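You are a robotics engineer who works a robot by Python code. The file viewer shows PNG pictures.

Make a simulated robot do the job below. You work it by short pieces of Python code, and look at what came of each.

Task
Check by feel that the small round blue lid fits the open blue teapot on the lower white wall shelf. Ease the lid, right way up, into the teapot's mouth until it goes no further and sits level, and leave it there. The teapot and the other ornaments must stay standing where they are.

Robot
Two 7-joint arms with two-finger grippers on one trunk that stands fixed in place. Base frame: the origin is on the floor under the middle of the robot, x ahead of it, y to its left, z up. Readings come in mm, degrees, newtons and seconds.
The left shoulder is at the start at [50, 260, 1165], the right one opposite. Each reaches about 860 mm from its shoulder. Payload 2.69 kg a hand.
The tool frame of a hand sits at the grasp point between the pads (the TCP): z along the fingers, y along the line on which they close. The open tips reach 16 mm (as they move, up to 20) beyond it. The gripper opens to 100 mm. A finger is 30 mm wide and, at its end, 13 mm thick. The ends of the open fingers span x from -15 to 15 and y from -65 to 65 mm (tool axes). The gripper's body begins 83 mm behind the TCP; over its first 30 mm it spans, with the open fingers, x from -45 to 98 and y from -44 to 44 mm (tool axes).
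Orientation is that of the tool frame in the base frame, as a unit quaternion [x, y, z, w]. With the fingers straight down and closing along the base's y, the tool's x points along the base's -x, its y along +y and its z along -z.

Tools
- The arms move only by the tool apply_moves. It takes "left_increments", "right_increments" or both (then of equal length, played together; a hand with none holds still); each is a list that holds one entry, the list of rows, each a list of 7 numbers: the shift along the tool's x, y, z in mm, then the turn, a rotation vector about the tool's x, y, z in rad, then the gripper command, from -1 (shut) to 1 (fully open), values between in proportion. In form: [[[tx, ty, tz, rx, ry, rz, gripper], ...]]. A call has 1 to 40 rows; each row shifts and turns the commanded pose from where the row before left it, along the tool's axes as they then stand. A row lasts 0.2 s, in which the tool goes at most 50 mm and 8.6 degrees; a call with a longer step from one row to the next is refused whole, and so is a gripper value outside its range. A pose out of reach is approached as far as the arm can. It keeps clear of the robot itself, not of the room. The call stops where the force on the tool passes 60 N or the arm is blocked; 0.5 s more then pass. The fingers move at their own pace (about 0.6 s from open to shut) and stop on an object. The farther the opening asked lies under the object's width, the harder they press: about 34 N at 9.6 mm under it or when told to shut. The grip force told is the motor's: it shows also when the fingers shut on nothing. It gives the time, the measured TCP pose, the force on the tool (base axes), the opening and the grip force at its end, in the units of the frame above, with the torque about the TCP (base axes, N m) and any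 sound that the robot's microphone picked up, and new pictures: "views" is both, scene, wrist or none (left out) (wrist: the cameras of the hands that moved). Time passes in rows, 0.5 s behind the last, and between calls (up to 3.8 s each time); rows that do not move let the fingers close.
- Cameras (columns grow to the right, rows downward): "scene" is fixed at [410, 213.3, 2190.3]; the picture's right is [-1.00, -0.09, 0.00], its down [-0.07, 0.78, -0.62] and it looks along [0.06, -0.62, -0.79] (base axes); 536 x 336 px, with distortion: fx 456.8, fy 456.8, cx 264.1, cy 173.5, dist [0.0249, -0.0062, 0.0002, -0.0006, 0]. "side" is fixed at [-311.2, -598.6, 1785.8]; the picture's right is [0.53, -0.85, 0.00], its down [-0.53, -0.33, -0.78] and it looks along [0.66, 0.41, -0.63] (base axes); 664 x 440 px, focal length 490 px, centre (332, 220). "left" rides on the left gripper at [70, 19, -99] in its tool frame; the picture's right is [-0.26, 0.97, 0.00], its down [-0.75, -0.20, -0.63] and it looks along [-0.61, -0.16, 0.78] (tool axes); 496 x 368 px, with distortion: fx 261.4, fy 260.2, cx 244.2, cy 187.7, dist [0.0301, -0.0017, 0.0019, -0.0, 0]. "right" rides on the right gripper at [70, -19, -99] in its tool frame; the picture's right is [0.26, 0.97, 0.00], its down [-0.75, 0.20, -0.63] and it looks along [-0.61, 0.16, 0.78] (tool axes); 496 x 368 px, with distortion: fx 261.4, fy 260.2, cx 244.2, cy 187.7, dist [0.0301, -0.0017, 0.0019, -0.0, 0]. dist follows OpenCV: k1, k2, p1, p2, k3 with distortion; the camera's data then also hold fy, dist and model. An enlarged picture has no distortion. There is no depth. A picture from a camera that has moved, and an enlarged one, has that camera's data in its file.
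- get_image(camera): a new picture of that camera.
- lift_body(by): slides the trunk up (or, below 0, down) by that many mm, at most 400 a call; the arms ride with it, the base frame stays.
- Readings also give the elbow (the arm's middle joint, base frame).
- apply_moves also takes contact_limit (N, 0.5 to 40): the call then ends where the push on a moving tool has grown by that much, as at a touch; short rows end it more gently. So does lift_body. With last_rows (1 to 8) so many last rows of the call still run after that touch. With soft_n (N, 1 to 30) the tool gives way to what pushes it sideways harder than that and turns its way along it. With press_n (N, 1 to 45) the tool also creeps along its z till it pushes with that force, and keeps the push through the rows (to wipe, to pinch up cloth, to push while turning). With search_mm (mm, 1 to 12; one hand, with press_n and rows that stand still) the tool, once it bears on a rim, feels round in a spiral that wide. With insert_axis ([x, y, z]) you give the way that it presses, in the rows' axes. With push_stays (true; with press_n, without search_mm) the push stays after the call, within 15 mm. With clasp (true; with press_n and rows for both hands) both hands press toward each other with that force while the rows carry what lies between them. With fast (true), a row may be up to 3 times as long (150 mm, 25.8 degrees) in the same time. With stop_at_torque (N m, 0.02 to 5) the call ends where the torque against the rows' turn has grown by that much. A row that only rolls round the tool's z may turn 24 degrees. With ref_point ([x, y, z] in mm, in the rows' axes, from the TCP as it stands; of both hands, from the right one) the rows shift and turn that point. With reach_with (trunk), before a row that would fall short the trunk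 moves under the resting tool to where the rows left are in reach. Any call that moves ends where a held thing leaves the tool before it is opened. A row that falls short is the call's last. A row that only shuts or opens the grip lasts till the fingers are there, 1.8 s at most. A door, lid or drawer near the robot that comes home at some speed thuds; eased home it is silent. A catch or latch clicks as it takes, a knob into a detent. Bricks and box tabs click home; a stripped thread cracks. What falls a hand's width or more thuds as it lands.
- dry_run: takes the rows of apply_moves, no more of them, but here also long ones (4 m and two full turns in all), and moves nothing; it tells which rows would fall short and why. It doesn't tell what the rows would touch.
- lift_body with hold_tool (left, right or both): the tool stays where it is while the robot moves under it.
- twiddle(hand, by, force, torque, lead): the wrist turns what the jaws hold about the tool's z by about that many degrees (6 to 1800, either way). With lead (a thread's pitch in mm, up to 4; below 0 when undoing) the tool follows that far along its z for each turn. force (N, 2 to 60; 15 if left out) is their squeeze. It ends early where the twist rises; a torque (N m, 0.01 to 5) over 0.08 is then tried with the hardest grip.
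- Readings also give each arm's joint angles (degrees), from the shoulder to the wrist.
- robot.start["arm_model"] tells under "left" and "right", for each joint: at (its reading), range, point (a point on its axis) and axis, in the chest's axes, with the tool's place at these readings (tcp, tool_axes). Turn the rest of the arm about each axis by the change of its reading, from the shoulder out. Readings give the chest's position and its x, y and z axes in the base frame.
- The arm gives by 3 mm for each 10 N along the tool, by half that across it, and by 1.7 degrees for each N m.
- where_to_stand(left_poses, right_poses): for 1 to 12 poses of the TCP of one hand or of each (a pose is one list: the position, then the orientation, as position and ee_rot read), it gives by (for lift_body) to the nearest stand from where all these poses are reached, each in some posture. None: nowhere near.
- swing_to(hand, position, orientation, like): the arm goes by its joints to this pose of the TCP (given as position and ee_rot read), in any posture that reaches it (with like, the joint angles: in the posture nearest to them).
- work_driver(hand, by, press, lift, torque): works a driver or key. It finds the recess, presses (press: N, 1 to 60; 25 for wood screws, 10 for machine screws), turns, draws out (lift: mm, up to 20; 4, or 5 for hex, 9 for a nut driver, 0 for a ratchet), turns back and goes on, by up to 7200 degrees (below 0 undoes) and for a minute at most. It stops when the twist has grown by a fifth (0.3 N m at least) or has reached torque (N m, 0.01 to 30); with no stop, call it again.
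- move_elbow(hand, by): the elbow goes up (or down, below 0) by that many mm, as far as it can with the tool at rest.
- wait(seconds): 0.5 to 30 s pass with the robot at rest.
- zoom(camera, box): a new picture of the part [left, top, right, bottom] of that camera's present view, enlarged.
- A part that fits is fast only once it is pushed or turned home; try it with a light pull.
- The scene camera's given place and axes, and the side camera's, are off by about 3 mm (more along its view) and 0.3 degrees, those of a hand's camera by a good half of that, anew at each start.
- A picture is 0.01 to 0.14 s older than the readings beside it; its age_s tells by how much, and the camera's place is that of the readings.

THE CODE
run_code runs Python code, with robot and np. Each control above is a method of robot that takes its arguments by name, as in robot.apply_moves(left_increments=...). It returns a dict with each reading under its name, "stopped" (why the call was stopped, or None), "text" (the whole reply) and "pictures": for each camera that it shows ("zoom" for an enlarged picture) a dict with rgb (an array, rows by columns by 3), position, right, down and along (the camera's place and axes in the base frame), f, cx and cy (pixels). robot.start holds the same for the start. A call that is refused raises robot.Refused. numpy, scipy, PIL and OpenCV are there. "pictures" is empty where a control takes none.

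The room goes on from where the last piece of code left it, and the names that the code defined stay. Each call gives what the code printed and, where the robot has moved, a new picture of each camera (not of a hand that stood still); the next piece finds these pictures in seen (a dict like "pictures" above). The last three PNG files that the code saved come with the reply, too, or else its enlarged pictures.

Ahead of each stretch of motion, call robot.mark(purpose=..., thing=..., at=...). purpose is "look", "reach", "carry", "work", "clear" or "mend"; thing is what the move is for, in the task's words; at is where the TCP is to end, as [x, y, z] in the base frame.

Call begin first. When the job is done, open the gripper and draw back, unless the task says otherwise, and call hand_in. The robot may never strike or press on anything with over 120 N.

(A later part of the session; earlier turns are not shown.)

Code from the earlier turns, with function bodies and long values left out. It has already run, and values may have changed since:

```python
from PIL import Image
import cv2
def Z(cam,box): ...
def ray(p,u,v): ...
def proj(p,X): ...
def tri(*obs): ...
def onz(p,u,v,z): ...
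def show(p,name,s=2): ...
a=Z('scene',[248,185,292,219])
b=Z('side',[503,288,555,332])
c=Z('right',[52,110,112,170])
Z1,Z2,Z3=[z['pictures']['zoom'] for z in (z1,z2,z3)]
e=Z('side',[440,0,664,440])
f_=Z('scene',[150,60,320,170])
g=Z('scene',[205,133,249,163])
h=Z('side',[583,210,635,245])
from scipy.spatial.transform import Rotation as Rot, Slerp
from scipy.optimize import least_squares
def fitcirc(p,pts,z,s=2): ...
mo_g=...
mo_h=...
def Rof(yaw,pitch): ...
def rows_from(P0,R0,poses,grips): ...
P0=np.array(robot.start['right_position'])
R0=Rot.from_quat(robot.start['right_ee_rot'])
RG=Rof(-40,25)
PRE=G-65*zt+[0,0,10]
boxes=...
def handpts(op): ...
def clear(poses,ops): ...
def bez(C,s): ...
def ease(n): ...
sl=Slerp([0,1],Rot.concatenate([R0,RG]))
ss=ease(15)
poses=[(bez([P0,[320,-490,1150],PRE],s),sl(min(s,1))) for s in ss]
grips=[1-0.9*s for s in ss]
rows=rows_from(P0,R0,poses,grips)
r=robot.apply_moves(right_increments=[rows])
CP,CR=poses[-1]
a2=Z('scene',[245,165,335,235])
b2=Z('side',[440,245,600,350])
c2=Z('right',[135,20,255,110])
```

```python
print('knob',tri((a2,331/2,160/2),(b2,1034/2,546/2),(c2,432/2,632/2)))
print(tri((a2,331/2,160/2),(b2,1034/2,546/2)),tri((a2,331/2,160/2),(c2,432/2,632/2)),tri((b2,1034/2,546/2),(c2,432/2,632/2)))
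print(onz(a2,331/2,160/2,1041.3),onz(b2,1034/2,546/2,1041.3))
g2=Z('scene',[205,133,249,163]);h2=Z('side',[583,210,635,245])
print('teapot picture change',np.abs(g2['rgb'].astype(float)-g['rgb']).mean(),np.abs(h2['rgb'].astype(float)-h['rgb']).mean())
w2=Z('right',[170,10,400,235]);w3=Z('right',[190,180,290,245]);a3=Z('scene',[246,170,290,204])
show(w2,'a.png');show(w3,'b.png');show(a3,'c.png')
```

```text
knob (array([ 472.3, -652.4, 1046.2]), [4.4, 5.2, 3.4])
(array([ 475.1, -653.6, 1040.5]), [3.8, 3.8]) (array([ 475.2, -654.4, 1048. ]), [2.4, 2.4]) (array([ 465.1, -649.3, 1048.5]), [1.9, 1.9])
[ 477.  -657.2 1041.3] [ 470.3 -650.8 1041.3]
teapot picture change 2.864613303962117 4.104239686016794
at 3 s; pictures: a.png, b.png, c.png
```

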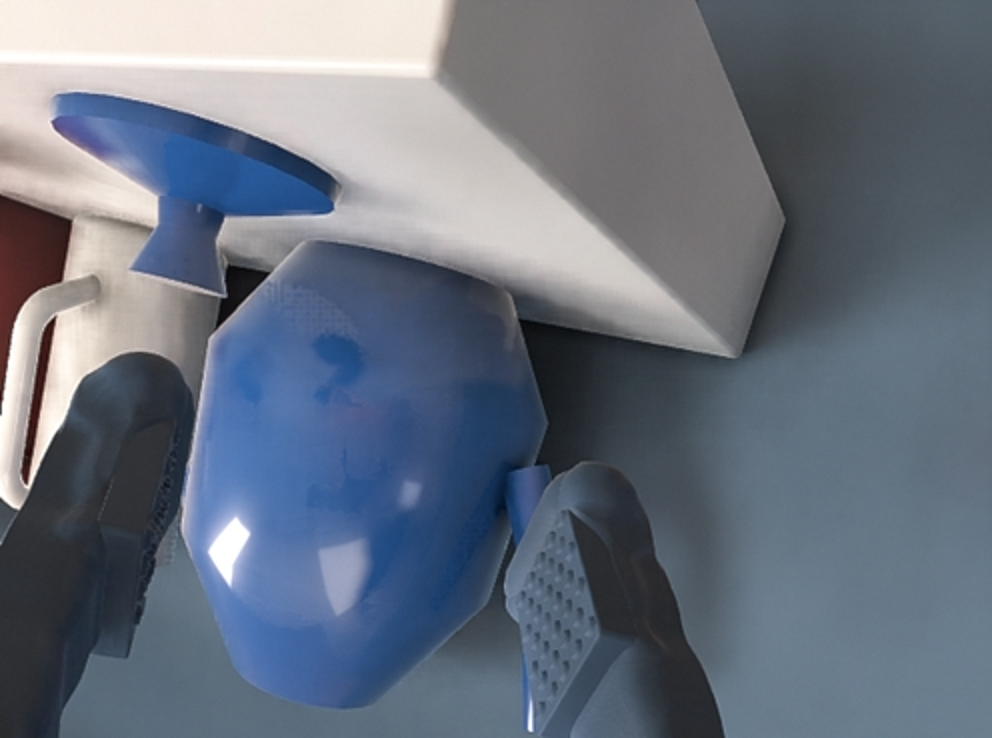

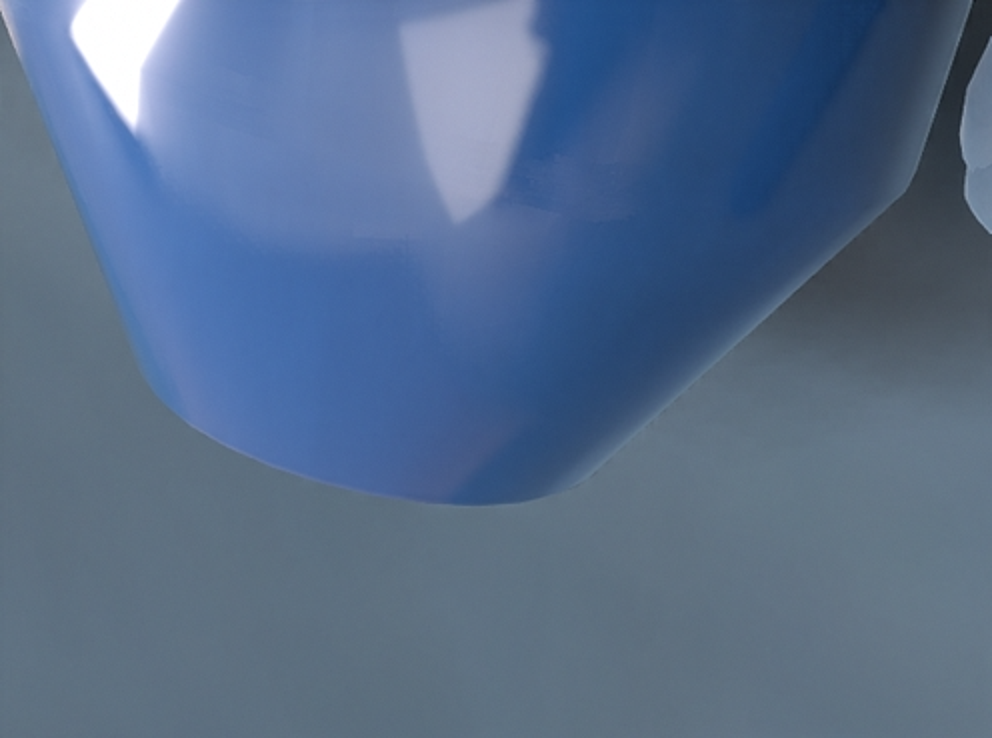

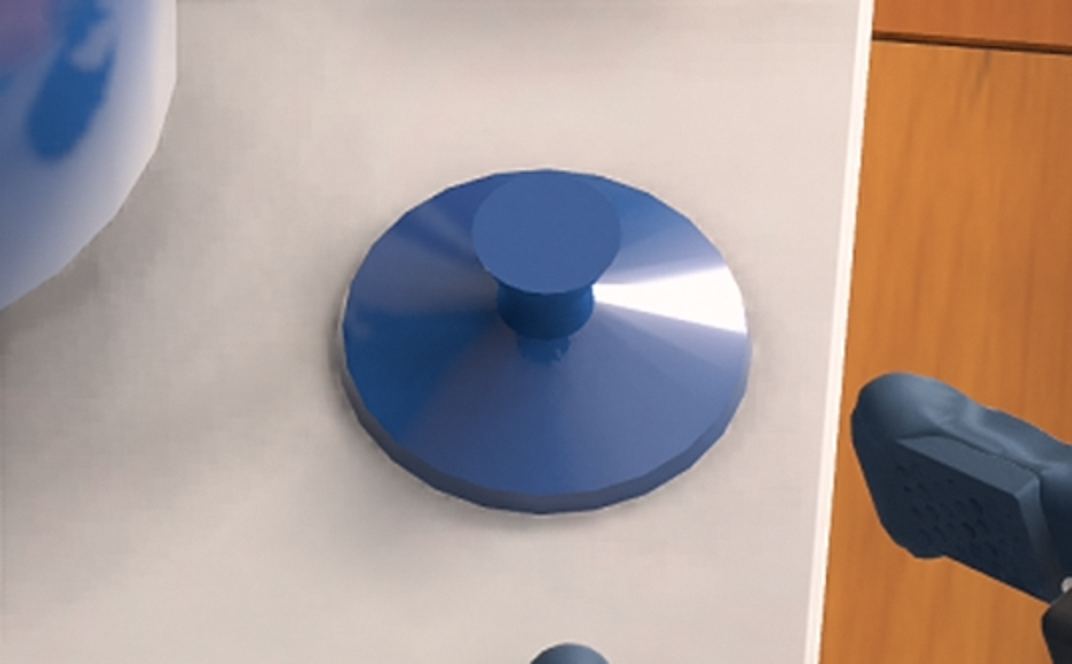

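```python
b3=Z('side',[534,296,586,340]);b4=Z('side',[500,240,560,325])
Rh0=R0;Rh1=Rot.from_quat(r['right_ee_rot'])
def adj(p,dp,dr):
    q=dict(p);R=Rot.from_rotvec(dr)
    q['position']=np.array(p['position'])+dp
    for k in('right','down','along'):q[k]=R.apply(p[k])
    return q
# (point, camera, picture, u, v) in doubled pixels
obs=[('k0','sc',a,540,247),('k0','si',b,735,260),('k0','h0',c,468,522),
('k1','sc',a3,546,233),('k1','si',b2,1034,546),('k1','h1',c2,432,632),
('c1','sc',a,758,536),('c1','si',b,256,584),('c1','h1',w2,438,74),
('c2','sc',Z1,218,536),('c2','si',b2,821,20),('c2','h1',w2,739,359),
('u1','sc',f_,852,336),('u1','si',e,1146,270),('u3','sc',f_,228,293),('u3','si',e,1199,157)]
circ=[('m','sc',g,mo_g),('m','si',h,mo_h),('m','h1',w3,[(165,407),(200,431),(260,461),(330,484),(400,498),(470,505),(530,500),(570,488)])]
names=['k0','k1','c1','c2','u1','u3','m']
init=dict(k0=[464,-593,1043],k1=[474,-653,1045],c1=[427,-563,1011],c2=[673,-563,1011],u1=[426,-563,1426],u3=[673,-563,1426],m=[602,-671,1174])
def cam(x,cn,p):
    if cn=='sc':return adj(p,x[0:3],x[3:6])
    if cn=='si':return adj(p,x[6:9],x[9:12])
    Rh={'h0':Rh0,'h1':Rh1}[cn];k=18+6*int(cn[1])
    return adj(p,Rh.apply(x[12:15])+x[k:k+3],Rh.apply(x[15:18])+x[k+3:k+6])
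sig=np.array([3.5]*3+[.0052]*3+[3.5]*3+[.0052]*3+[1.8]*3+[.003]*3+([.8]*3+[.0015]*3)*2)
def res(x):
    P={n:x[31+3*i:34+3*i] for i,n in enumerate(names)};o=list(x[:30]/sig)
    for n,cn,p,u,v in obs:
        q=cam(x,cn,p);dep=(P[n]-q['position'])@q['along']
        o+=list((proj(q,P[n])[0]-[u/2,v/2])*dep/p['f']/(0.4 if n[0]=='k' else 1.0))
    for n,cn,p,pts in circ:
        q=cam(x,cn,p);t=np.linspace(0,2*np.pi,1440);C=P[n]+x[30]*np.stack([np.cos(t),np.sin(t),0*t],1)
        U=proj(q,C);dep=(P[n]-q['position'])@q['along']
        for u,v in pts:
            dd=U-[u/2,v/2];j=min(np.argmin((dd**2).sum(1)),1438);T=U[j+1]-U[j];T/=np.linalg.norm(T)
            o.append((dd[j,0]*T[1]-dd[j,1]*T[0])*dep/p['f']/0.8)
    o.append((P['k0'][2]-P['k1'][2])/0.3);o.append((P['c1'][2]-P['c2'][2])/0.3);o.append((P['u1'][2]-P['u3'][2])/.3)
    return np.array(o)
x0=np.r_[np.zeros(30),30.5,np.concatenate([init[n] for n in names])]
sol=least_squares(res,x0,x_scale=np.r_[sig,np.ones(len(x0)-30)]);X=sol.x
sd=np.sqrt(np.diag(np.linalg.inv(sol.jac.T@sol.jac)))
print(sol.cost,(X[:30]/sig).round(1),X[30]);print(sol.fun[30:62].round(1))
for i,n in enumerate(names):print(n,X[31+3*i:34+3*i].round(1),sd[31+3*i:34+3*i].round(1))
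K=X[34:37];q=cam(X,'h1',c2)
def prof(q,K,u,v):
    o,dd=ray(q,u/2,v/2);t=(K-o)[:2]@dd[:2]/(dd[:2]@dd[:2]);Pp=o+t*dd
    return round(float(np.linalg.norm((Pp-K)[:2])),1),round(float(Pp[2]),1)
for uv in[(308,598),(555,665),(383,483),(531,522),(384,412),(552,460),(114,224),(825,445),(112,168),(846,400)]:print(uv,prof(q,K,*uv))
```

```text
7.757862418951162 [-0.  -0.3 -0.   0.1  1.1 -0.   0.   0.3  0.  -0.  -0.6 -0.5  1.2 -0.2
 -1.2  0.4 -0.1  0.3 -0.1 -0.7  0.3 -0.5 -0.1 -0.4  0.1  0.7 -0.3 -0.
  0.1  0.4] 30.336992616996547
[-0.5 -0.  -0.5  0.5 -0.3 -0.   0.7  0.   0.4 -1.1  0.1 -0.4  0.2 -0.6
 -0.4 -0.2 -0.   0.2 -0.4 -0.1 -0.1  0.6  0.2 -0.2 -0.3 -0.5 -0.4  0.6
  0.1 -0.   0.  -0.3]
k0 [ 459.1 -592.1 1047.9] [1.4 2.  1.8]
k1 [ 468.9 -651.6 1047.8] [1.4 2.1 1.8]
c1 [ 421.3 -561.7 1018.4] [1.6 2.  2. ]
c2 [ 667.3 -562.1 1018.4] [1.9 2.2 2. ]
u1 [ 422.3 -562.9 1429. ] [1.6 2.  1.8]
u3 [ 668.4 -562.1 1429. ] [1.8 2.2 1.8]
m [ 595.9 -669.8 1179.1] [1.4 2.1 1.7]
(308, 598) (11.6, 1047.9)
(555, 665) (11.8, 1048.0)
(383, 483) (6.8, 1036.1)
(531, 522) (7.1, 1035.9)
(384, 412) (7.8, 1030.0)
(552, 460) (7.9, 1030.0)
(114, 224) (32.7, 1021.9)
(825, 445) (32.6, 1022.5)
(112, 168) (33.5, 1017.7)
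(846, 400) (33.6, 1018.1)
at 3 s; pictures: 028_zoom.png, 029_zoom.png
```

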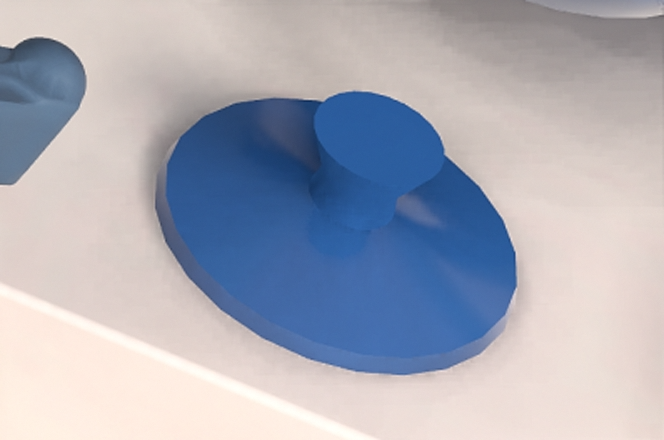

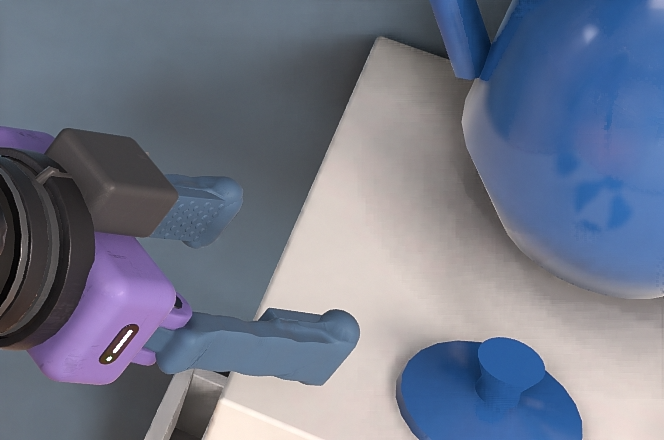

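```python
P1=np.array(r['right_position'])
A2,B2,W2=cam(X,'sc',a2),cam(X,'si',b2),cam(X,'h1',w2)
for n,(u,v,u2,v2) in dict(rball=(504,251,761,490),lball=(343,383,576,273)).items():
    T,e_=tri((A2,u/2,v/2),(B2,u2/2,v2/2));print(n,T,e_,Rh1.inv().apply(T-P1).round(1))
a4=Z('scene',[262,185,304,222]);w4=Z('right',[130,105,360,250]);b5=Z('side',[484,268,540,320])
def overlay(p,q,curves,name,s=2):
    im=cv2.resize(p['rgb'],None,fx=s,fy=s,interpolation=cv2.INTER_CUBIC)
    for C,col in curves:
        U=proj(q,np.array(C))*s
        cv2.polylines(im,[np.round(U*16).astype(np.int32)],True,col,1,cv2.LINE_AA,4)
    Image.fromarray(im).save(name)
cur=[]
for sy in(-1,1):
    cur.append((P1+Rh1.apply([[x,sy*28,z] for x,z in[(-15,-16),(15,-16),(15,16),(-15,16)]]),(255,255,0)))
    cur.append((P1+Rh1.apply([[x,sy*28,z] for x,z in[(-1,-1),(1,-1),(1,1),(-1,1)]]),(255,0,0)))
overlay(a4,cam(X,'sc',a4),cur,'a.png');overlay(b5,cam(X,'si',b5),cur,'b.png');overlay(w4,cam(X,'h1',w4),cur,'c.png')
```

```text
rball [ 410.5 -592.3 1087.2] [0.6, 0.6] [-11.1 -33.9  10.9]
lball [ 456.6 -537.3 1087.3] [0.4, 0.4] [-11.5  37.9  11.1]
at 3 s; pictures: a.png, b.png, c.png
```

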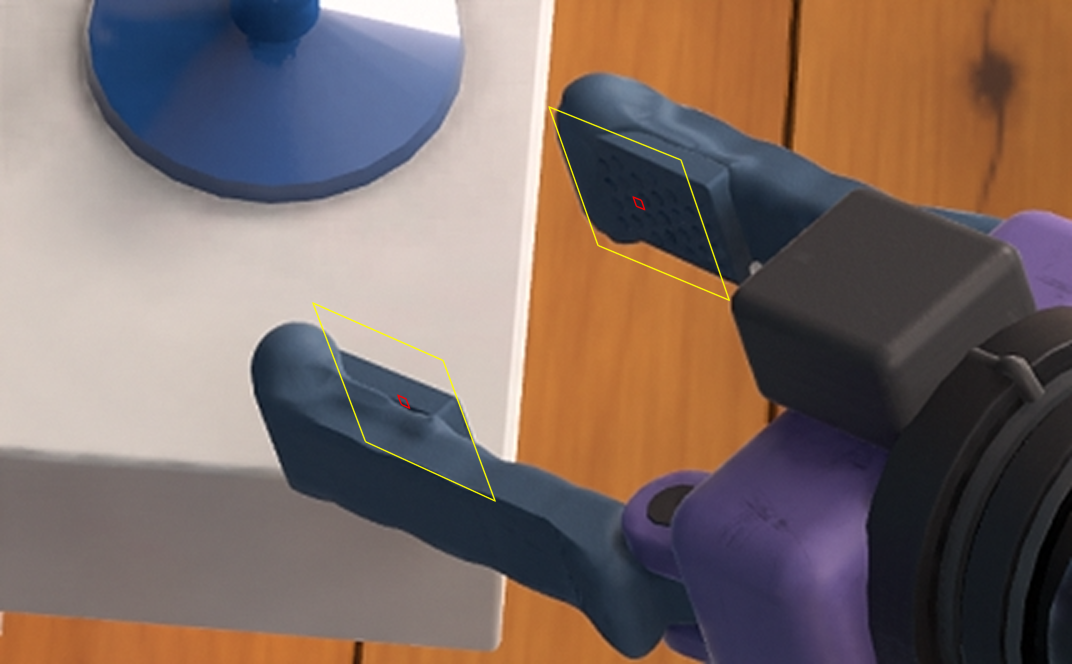

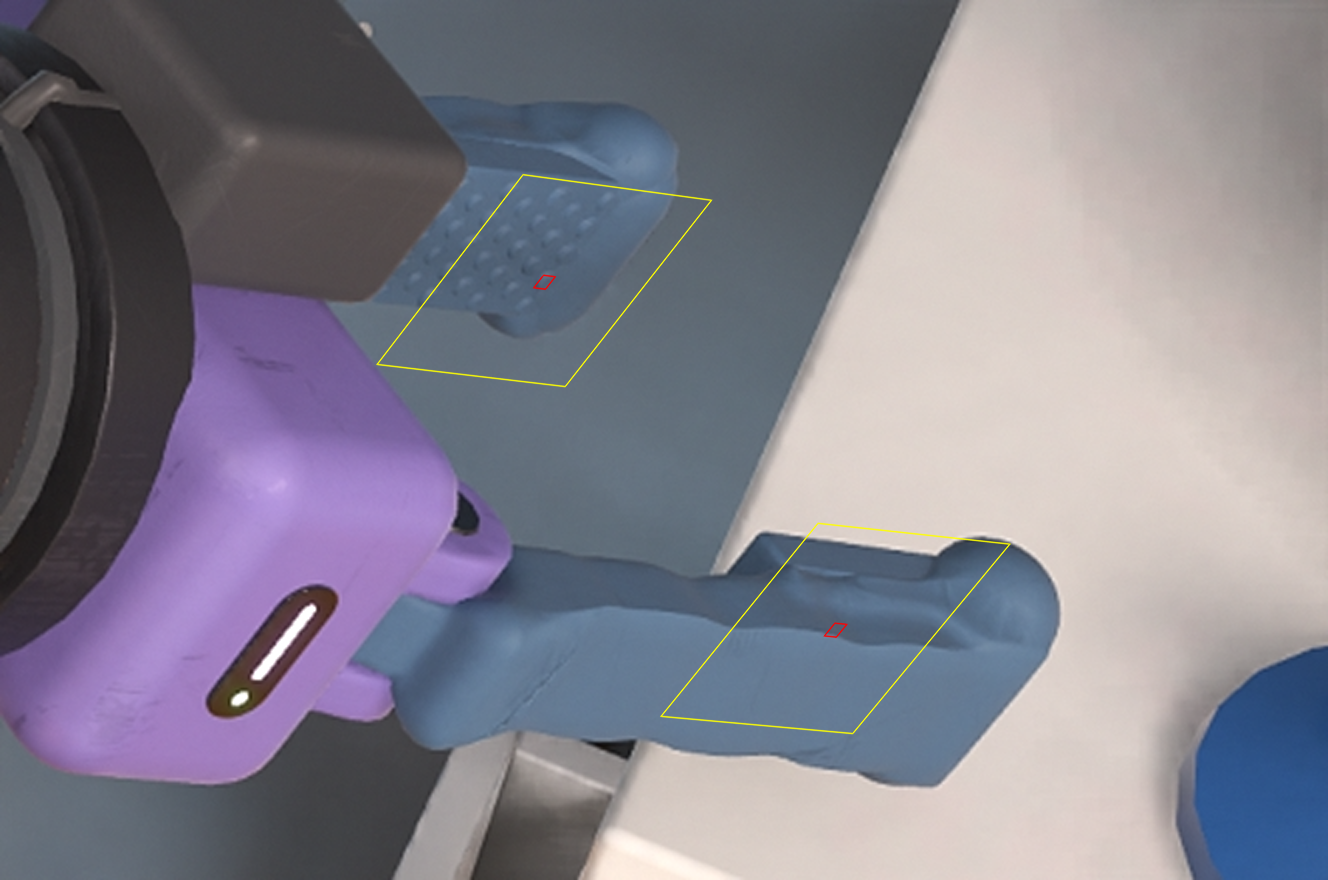

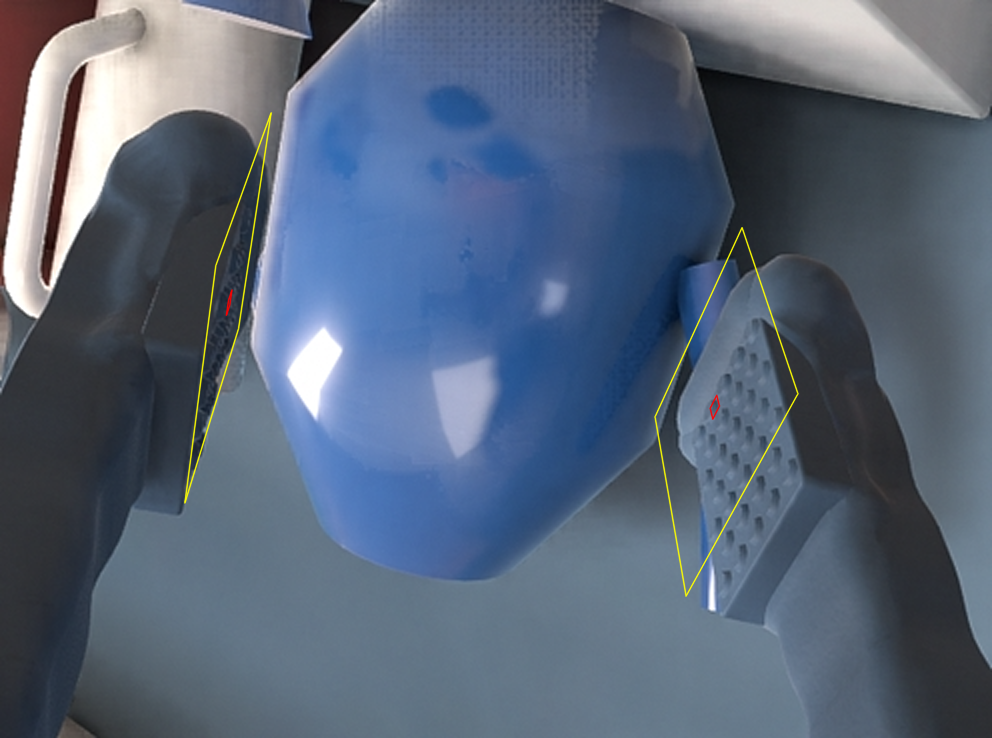

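```python
boxes['low']=([420,-1700,965],[675,-560,1019]);boxes['up']=([420,-1700,1375],[675,-560,1430])
CP=np.array([423.3,-556.4,1083.8])   # TCP in the frame of the fit
OFF=CP-P1
RG2=Rof(-30,25);hd=np.array([np.cos(np.radians(30)),-np.sin(np.radians(30)),0])
G=np.array([K[0],K[1],1050.8])+3.5*hd
sl=Slerp([0,1],Rot.concatenate([CR,RG2]));ss=ease(12)
poses=[(bez([CP,[418,-618,1088],G-32*hd+[0,0,26],G],s),sl(min(1,1.3*s))) for s in ss]
cl=clear(poses,[56]*12);print(cl)
def knobclear(P,R):
    t=np.linspace(0,6.28,24);C=K+11.8*np.stack([np.cos(t),np.sin(t),0*t],1);Q=R.inv().apply(C-P);Q[:,1]=abs(Q[:,1])
    return int(np.linalg.norm(np.maximum(0,np.maximum(np.array([-15,27,-80])-Q,Q-np.array([15,45,20]))),axis=1).min())
kc=[knobclear(*p) for p in poses];print(kc)
rows=rows_from(CP,CR,poses,[0.1]*12)
dr=robot.dry_run(right_increments=[rows])['text'];print(dr)
if min(kc)>=10 and min(cl['low'])>=10 and 'every row is in reach' in dr:
    robot.mark(purpose='reach',thing='small round blue lid',at=[float(v) for v in G-OFF])
    r=robot.apply_moves(right_increments=[rows]);CP,CR=poses[-1]
    def rep(r):print('\n'.join(l for l in r['text'].split('\n') if not l.startswith(('left','chest axes'))),'\nstopped:',r['stopped'])
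    rep(r);print('aim',G-OFF)
    w5=Z('right',[130,90,360,250]);a5=Z('scene',[246,166,306,212]);b6=Z('side',[520,280,600,345])
    show(w5,'a.png');show(a5,'b.png');show(b6,'c.png')
```

```text
{'tv': [65, 75, 90, 106, 122, 137, 151, 163, 169, 173, 176, 177], 'low': [48, 48, 45, 44, 42, 39, 34, 28, 21, 16, 12, 11], 'up': [222, 219, 215, 211, 209, 208, 209, 210, 211, 213, 215, 215], 'rad': [213, 213, 214, 213, 210, 205, 198, 191, 183, 177, 173, 171]}
[69, 65, 57, 47, 38, 28, 19, 14, 14, 15, 15, 15]
every row is in reach
time: 6.1
right_position: [469.7, -652.0, 1049.2]
right_ee_rot: [0.218, 0.815, -0.139, 0.52]
right_ft_force: [0.1, 0.3, 0.6]
right_ft_torque: [-0.01, -0.01, 0.0]
right_finger_gap: 56.1
right_grasp_force: 0.0
right_joint angles: [47.3, 106.3, -61.8, 112.0, -154.5, 36.2, -96.3]
right_elbow: [-0.9, -582.8, 1227.0]
right joints allow a turn about the tool's z of: [290.0, -90.0]
trunk travel left (down, up): [-223.0, 100.0]
chest position: [1.4, -0.1, 1166.0] 
stopped: None
aim [ 469.54083345 -653.84962121 1048.7       ]
at 6 s; pictures: scene, right, side, a.png, b.png, c.png
```

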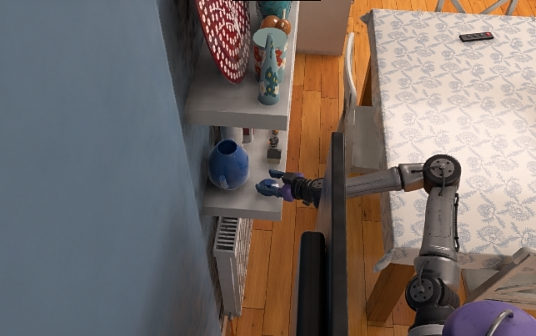

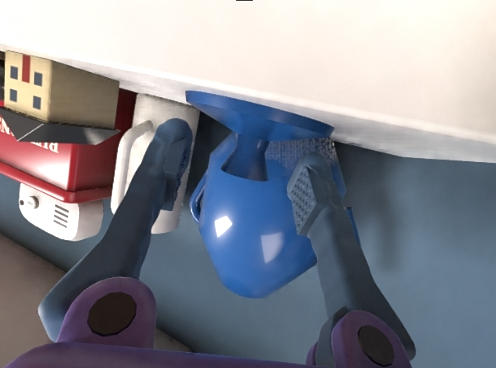

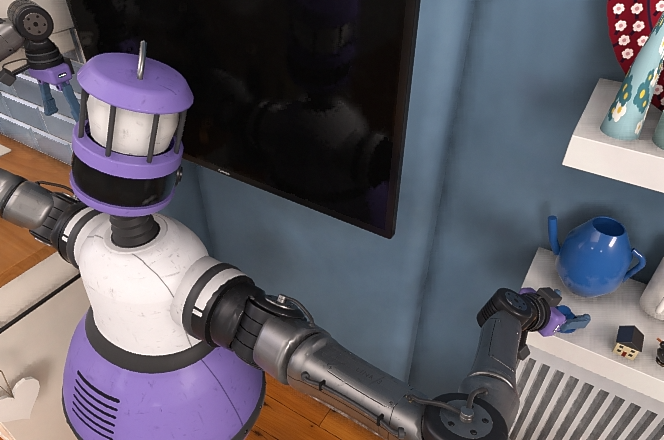

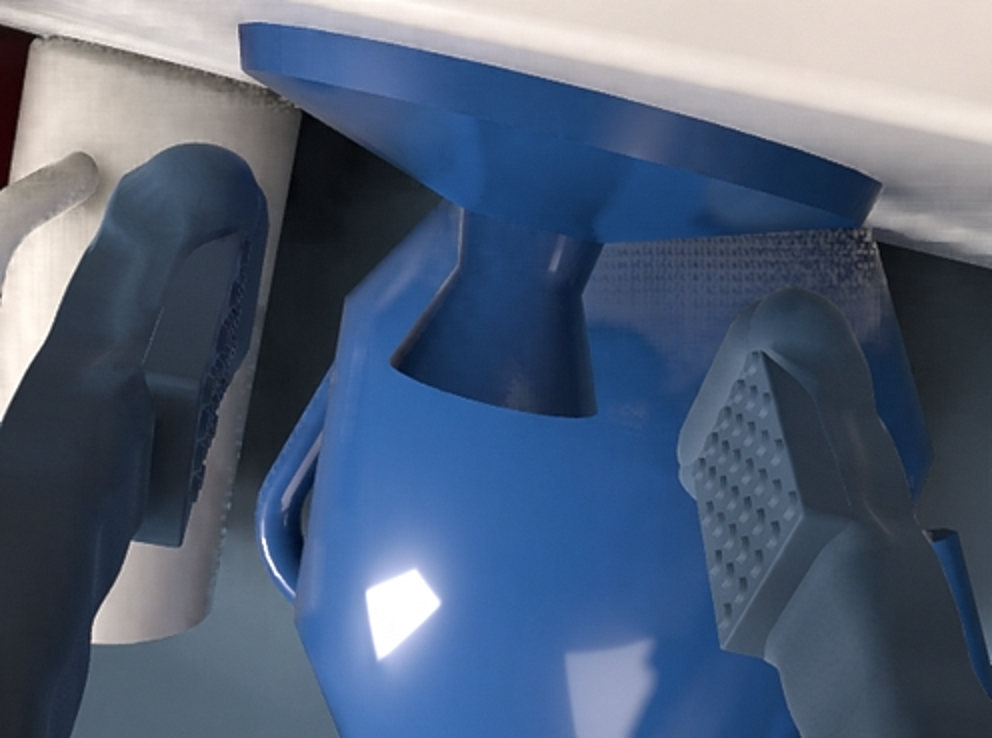

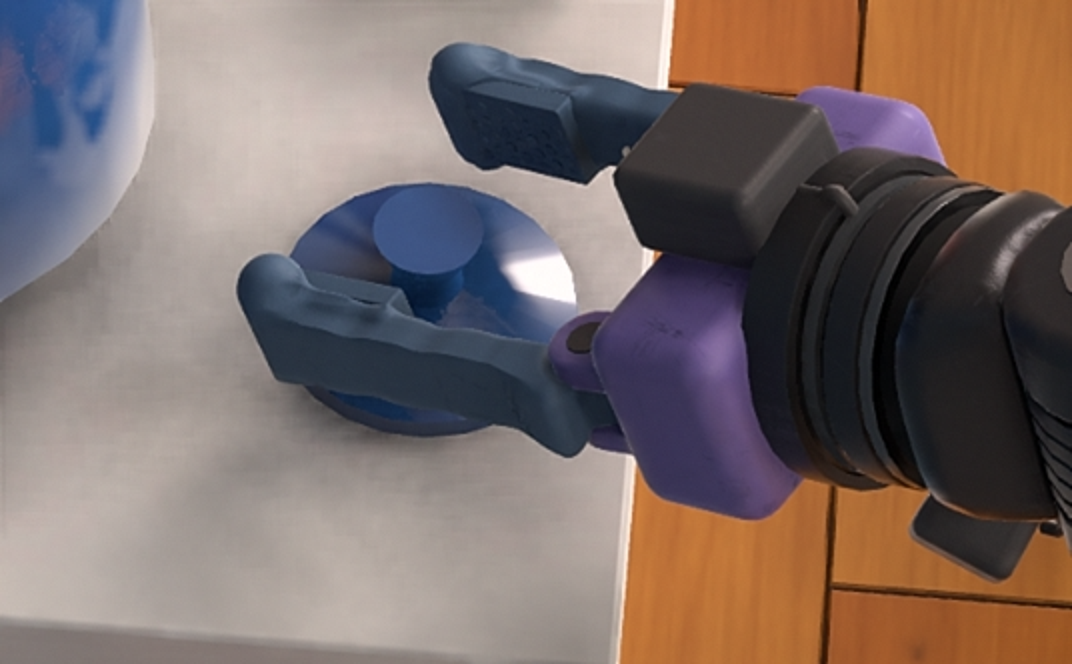

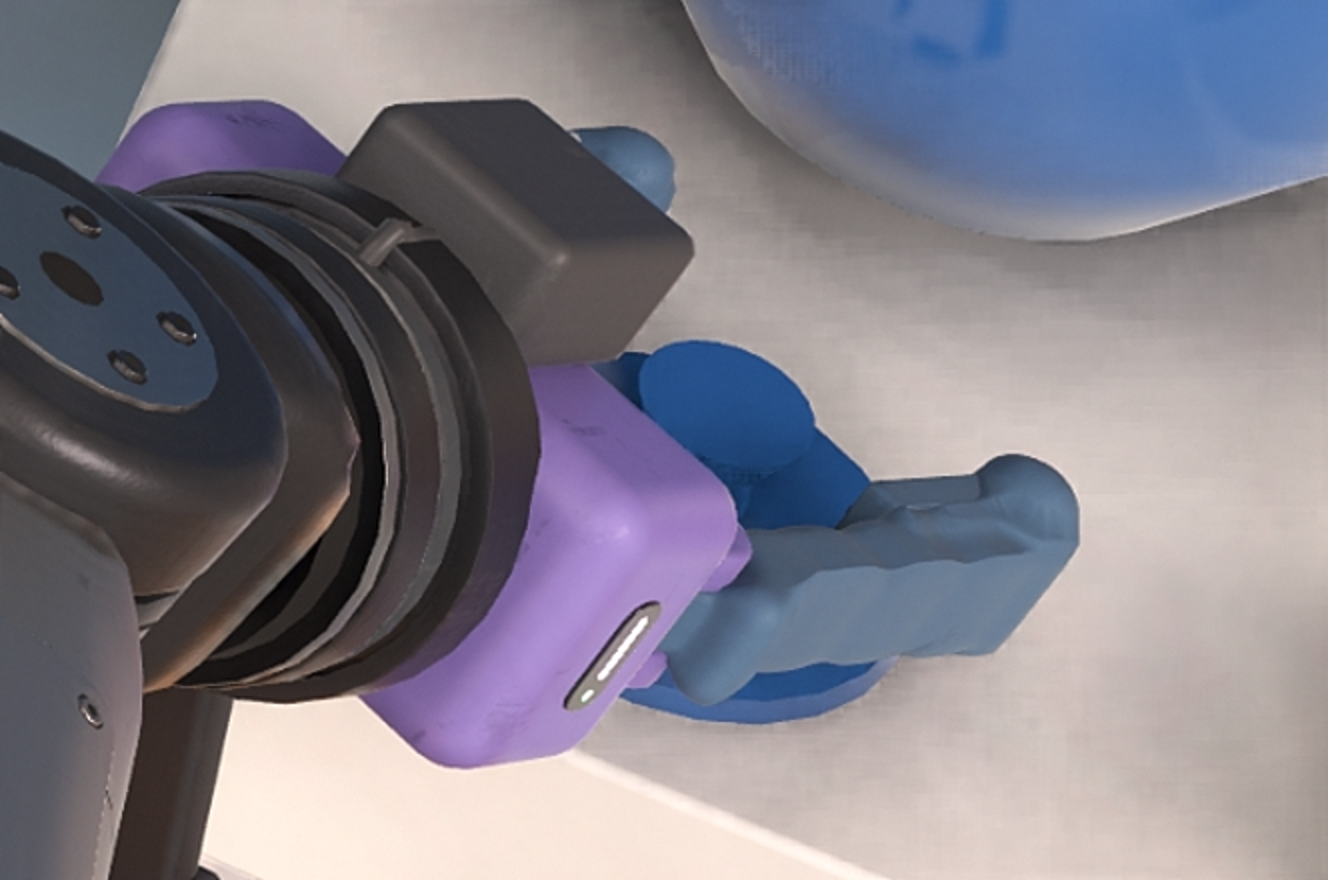

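```python
A5,B6=cam(X,'sc',a5),cam(X,'si',b6)
Tr,e1=tri((A5,463/2,76/2),(B6,1021/2,511/2));Tl,e2=tri((A5,271/2,288/2),(B6,622/2,180/2));Kn,e3=tri((A5,428/2,231/2),(B6,727/2,407/2))
print(Tr,Tl,Kn,e1,e2,e3)
Tc=(Tr+Tl)/2-CR.apply([-8.7,0,10.5]);print('tcp',Tc,'planned',CP,'knob in tool',CR.inv().apply(Kn-Tc))
```

```text
[ 464.9 -690.5 1053.4] [ 501.1 -628.8 1052.9] [ 469.2 -651.6 1047.4] [0.0, 0.0] [0.2, 0.2] [0.0, 0.0]
tcp [ 471.57451763 -653.05349468 1049.702614  ] planned [ 471.94083345 -653.34962121 1050.8       ] knob in tool [ 3.26308276  0.0715045  -1.54925467]
at 6 s; pictures: none, as the robot has not moved
```

```python
robot.mark(purpose='reach',thing='small round blue lid',at=[float(v) for v in G-OFF])
GR=-0.72
r=robot.apply_moves(right_increments=[[[0,0,0,0,0,0,-0.3],[0,0,0,0,0,0,GR]]])
rep(r)
w6=Z('right',[130,70,360,230]);a6=Z('scene',[246,166,306,212])
show(w6,'a.png');show(a6,'b.png')
```

```text
time: 7.3
right_position: [469.7, -652.0, 1049.3]
right_ee_rot: [0.217, 0.815, -0.139, 0.52]
right_ft_force: [0.3, -0.5, -0.1]
right_mean force: [0.14, 0.05, 0.18]
right_ft_torque: [-0.01, 0.0, 0.0]
right_finger_gap: 17.5
right_grasp_force: 7.3
right_joint angles: [47.3, 106.3, -61.8, 112.0, -154.5, 36.3, -96.3]
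right_elbow: [-0.9, -582.8, 1227.0]
right joints allow a turn about the tool's z of: [290.0, -90.0]
trunk travel left (down, up): [-223.0, 100.0]
chest position: [1.4, -0.1, 1166.0] 
stopped: None
at 7 s; pictures: scene, right, side, a.png, b.png
```

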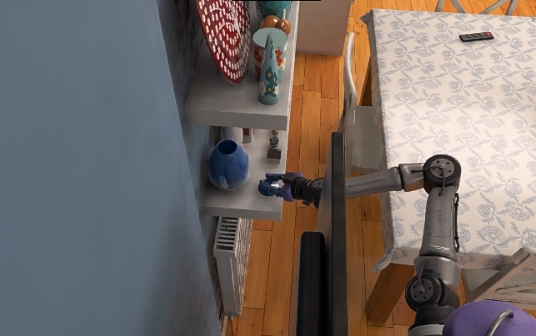

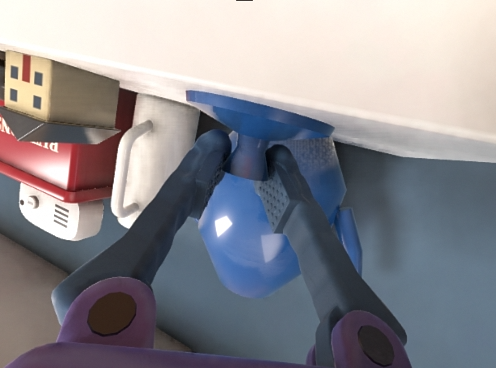

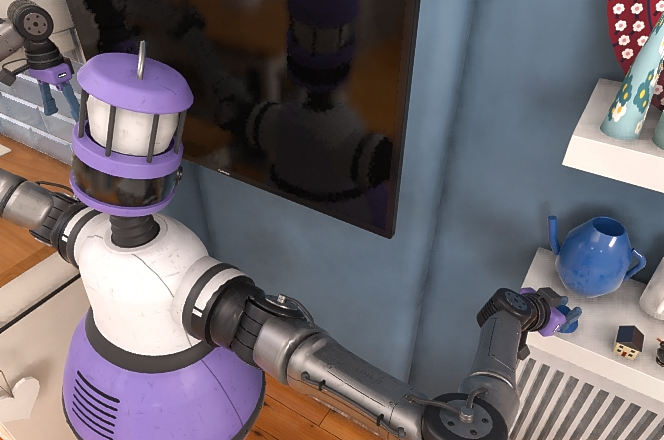

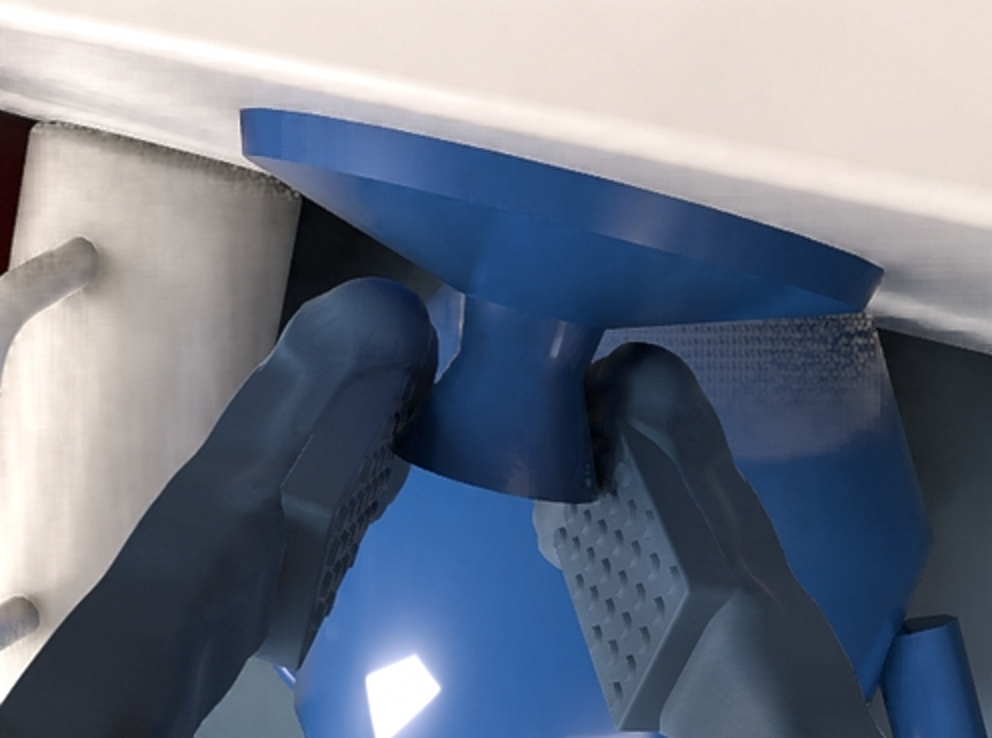

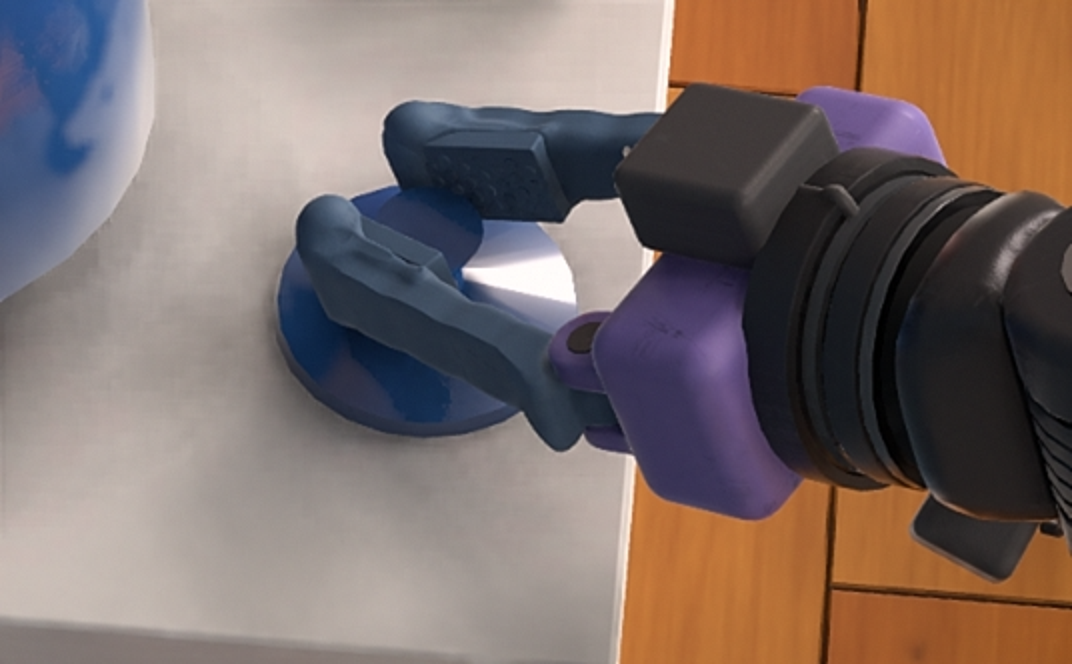

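```python
AM=robot.start['arm_model']['right']
def fk(qd,chest=np.array([1.4,-0.1,1166.0])):
    R=Rot.identity();t=np.zeros(3);pts=[];axs=[]
    for j in range(7):
        p=R.apply(AM['point'][j])+t;ax=R.apply(AM['axis'][j]);pts.append(p+chest);axs.append(ax)
        Rj=Rot.from_rotvec(ax/np.linalg.norm(ax)*np.radians(qd[j]-AM['at'][j]));t=Rj.apply(t-p)+p;R=Rj*R
    return np.array(pts),np.array(axs),R.apply(AM['tcp'])+t+chest
pts,axs,tcp=fk(r['right_joint angles']);print(pts.round(0),axs[5].round(2),tcp)
Wc=Tc-205*CR.apply([0,0,1]);print(Wc)
b7=Z('side',[460,275,580,365]);a7=Z('scene',[285,160,375,220])
ax=axs[5]*np.sign(axs[5][2]);u=np.cross(ax,[0,0,1]);u/=np.linalg.norm(u);v=np.cross(ax,u);t=np.linspace(0,6.283,40)[:,None]
cur=[(Wc+ax*hh+35*(u*np.cos(t)+v*np.sin(t)),col) for hh,col in((40,(255,255,0)),(0,(0,255,0)),(-40,(255,0,0)))]+[(np.array([Wc,Wc+40*ax]),(255,255,0))]
overlay(b7,cam(X,'si',b7),cur,'a.png');overlay(a7,cam(X,'sc',a7),cur,'b.png')
pts0,axs0,_=fk(robot.start['right_joint angles']);ax0=axs0[5];u0=np.cross(ax0,[0,0,1]);v0=np.cross(ax0,u0)
overlay(e,cam(X,'si',e),[(pts0[5]+ax0*hh+35*(u0*np.cos(t)+v0*np.sin(t)),col) for hh,col in((40,(255,255,0)),(0,(0,255,0)),(-40,(255,0,0)))],'c.png')
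```

```text
[[  51. -192. 1166.]
 [  51. -260. 1166.]
 [  31. -355. 1185.]
 [   2. -582. 1224.]
 [ 103. -588. 1197.]
 [ 310. -560. 1136.]
 [ 353. -585. 1113.]] [-0.31  0.3  -0.9 ] [ 470.60077981 -652.90796935 1049.86877713]
[ 310.67297635 -560.15694651 1136.33935766]
at 7 s; pictures: a.png, b.png, c.png
```

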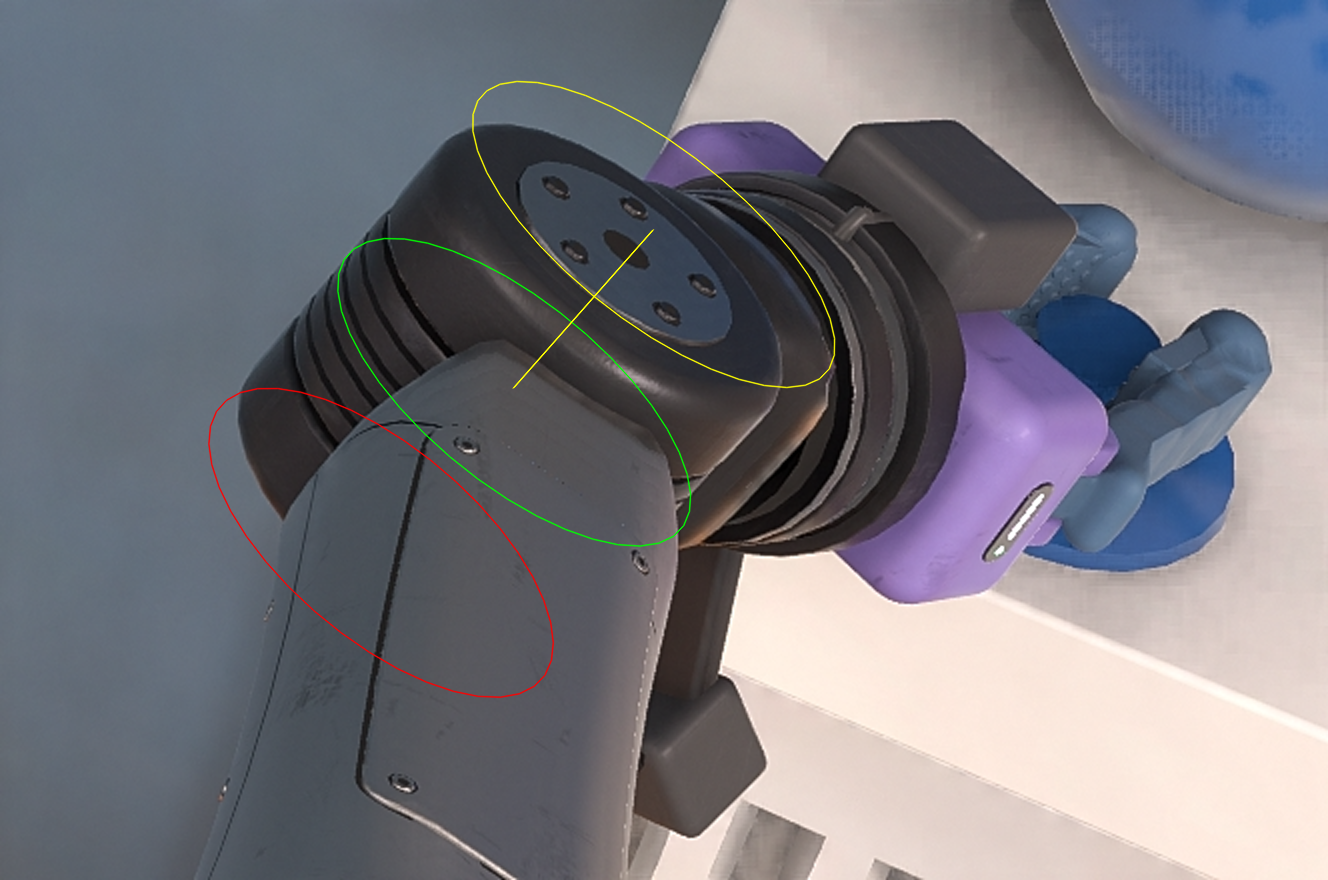

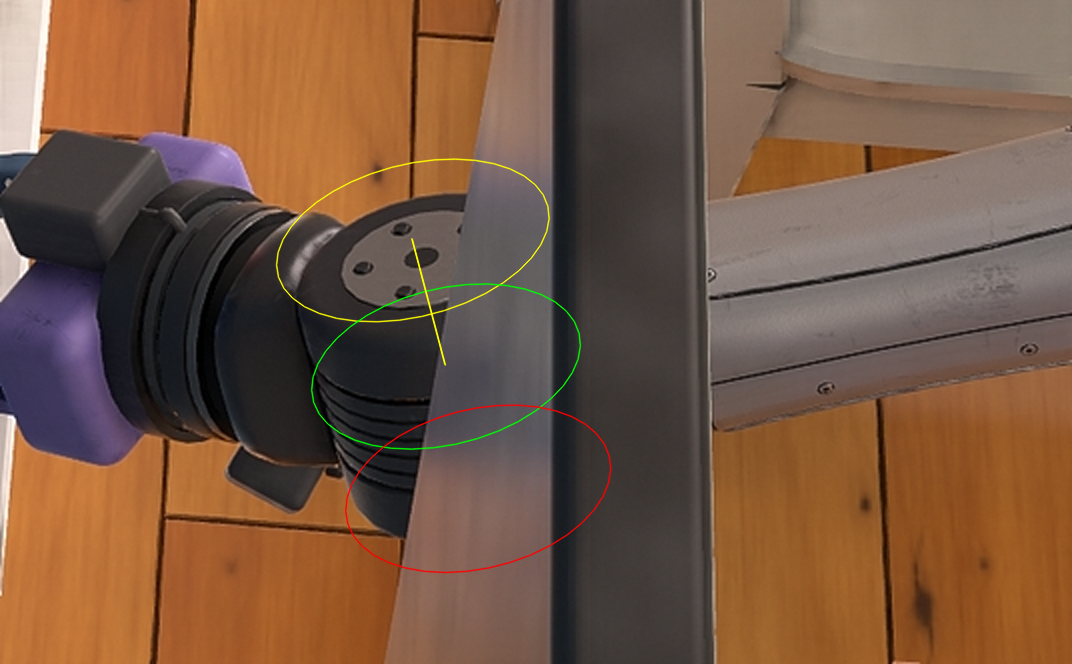

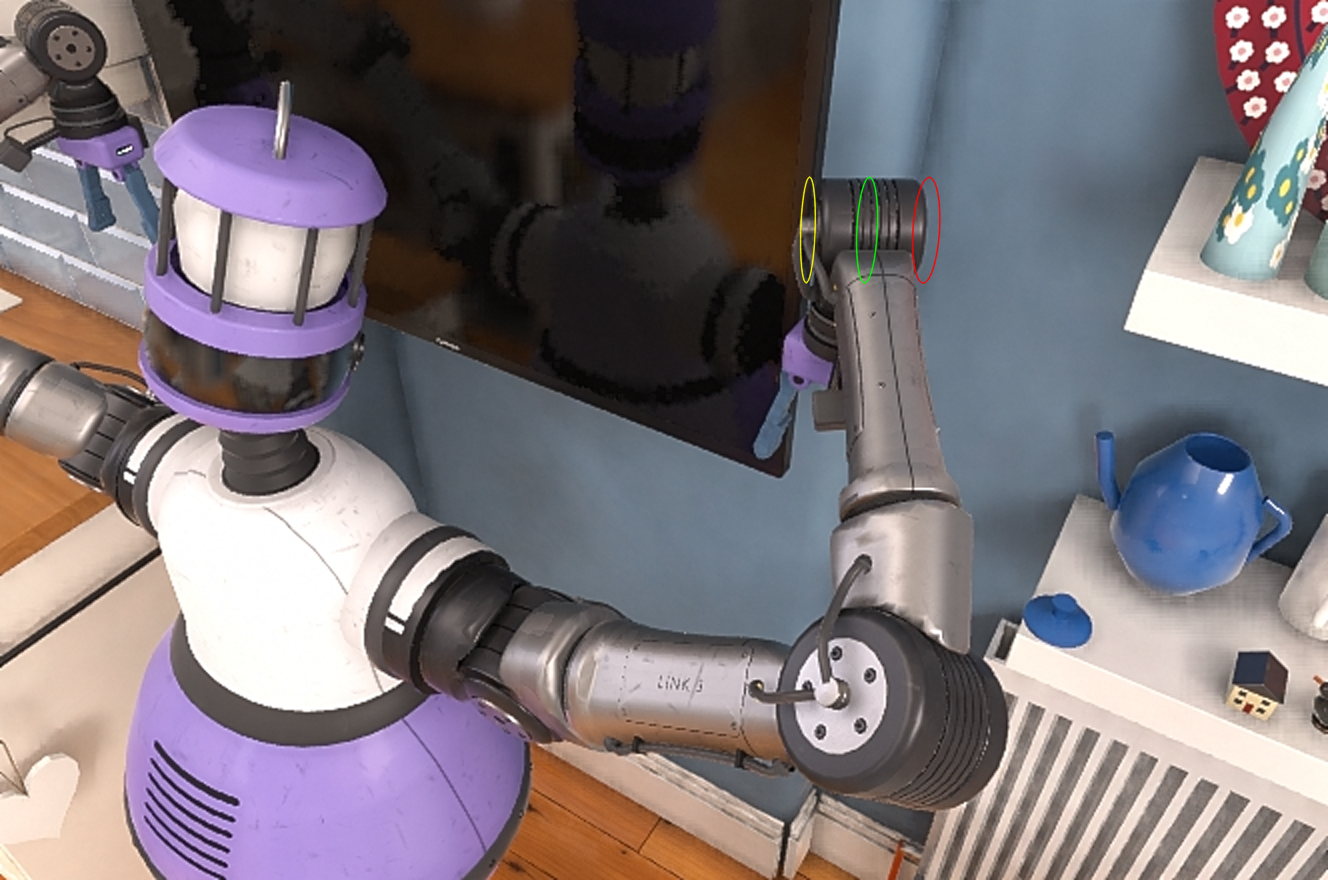

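```python
CP=Tc.copy();Mo=X[49:52].copy();KOFF=Tc-Kn
HOV=np.array([Mo[0]+KOFF[0],Mo[1]+KOFF[1],Mo[2]+30+KOFF[2]+14])
dirn=HOV-CP;dirn[2]=0;dirn/=np.linalg.norm(dirn)
W1=HOV-75*dirn
ss=ease(12)
poses=[(bez([CP,CP+[0,0,110],np.r_[CP[:2]+5*dirn[:2],W1[2]-5],W1],s),CR) for s in ss]
print(W1,clear(poses,[20]*12))
rows=rows_from(CP,CR,poses,[GR]*12)
dr=robot.dry_run(right_increments=[rows])['text'];print(dr)
if 'every row is in reach' in dr:
    robot.mark(purpose='carry',thing='small round blue lid',at=[float(v) for v in W1-OFF])
    r=robot.apply_moves(right_increments=[rows]);CP,CR=poses[-1];rep(r)
    w7=Z('right',[130,70,360,230]);a8=Z('scene',[205,112,295,168]);b8=Z('side',[560,190,640,250])
    show(w7,'a.png');show(a8,'b.png');show(b8,'c.png')
```

```text
[ 524.04576911 -660.59145776 1225.42327352] {'tv': [175, 170, 166, 164, 164, 164, 164, 165, 166, 168, 169, 169], 'low': [15, 27, 35, 56, 82, 105, 125, 138, 146, 150, 152, 152], 'up': [211, 197, 175, 150, 124, 98, 77, 61, 51, 47, 41, 40], 'rad': [177, 192, 216, 244, 267, 288, 304, 314, 319, 321, 320, 320]}
every row is in reach
time: 10.0
right_position: [521.2, -659.3, 1225.0]
right_ee_rot: [0.218, 0.815, -0.139, 0.519]
right_ft_force: [0.7, -0.2, -0.8]
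right_ft_torque: [-0.01, 0.01, -0.01]
right_finger_gap: 17.5
right_grasp_force: 7.3
right_joint angles: [43.8, 88.1, -17.0, 97.3, -127.1, 63.9, -141.5]
right_elbow: [76.5, -587.9, 1167.3]
right joints allow a turn about the tool's z of: [350.0, -30.0]
trunk travel left (down, up): [-223.0, 100.0]
chest position: [1.6, -0.2, 1166.6] 
stopped: None
at 10 s; pictures: scene, right, side, a.png, b.png, c.png
```

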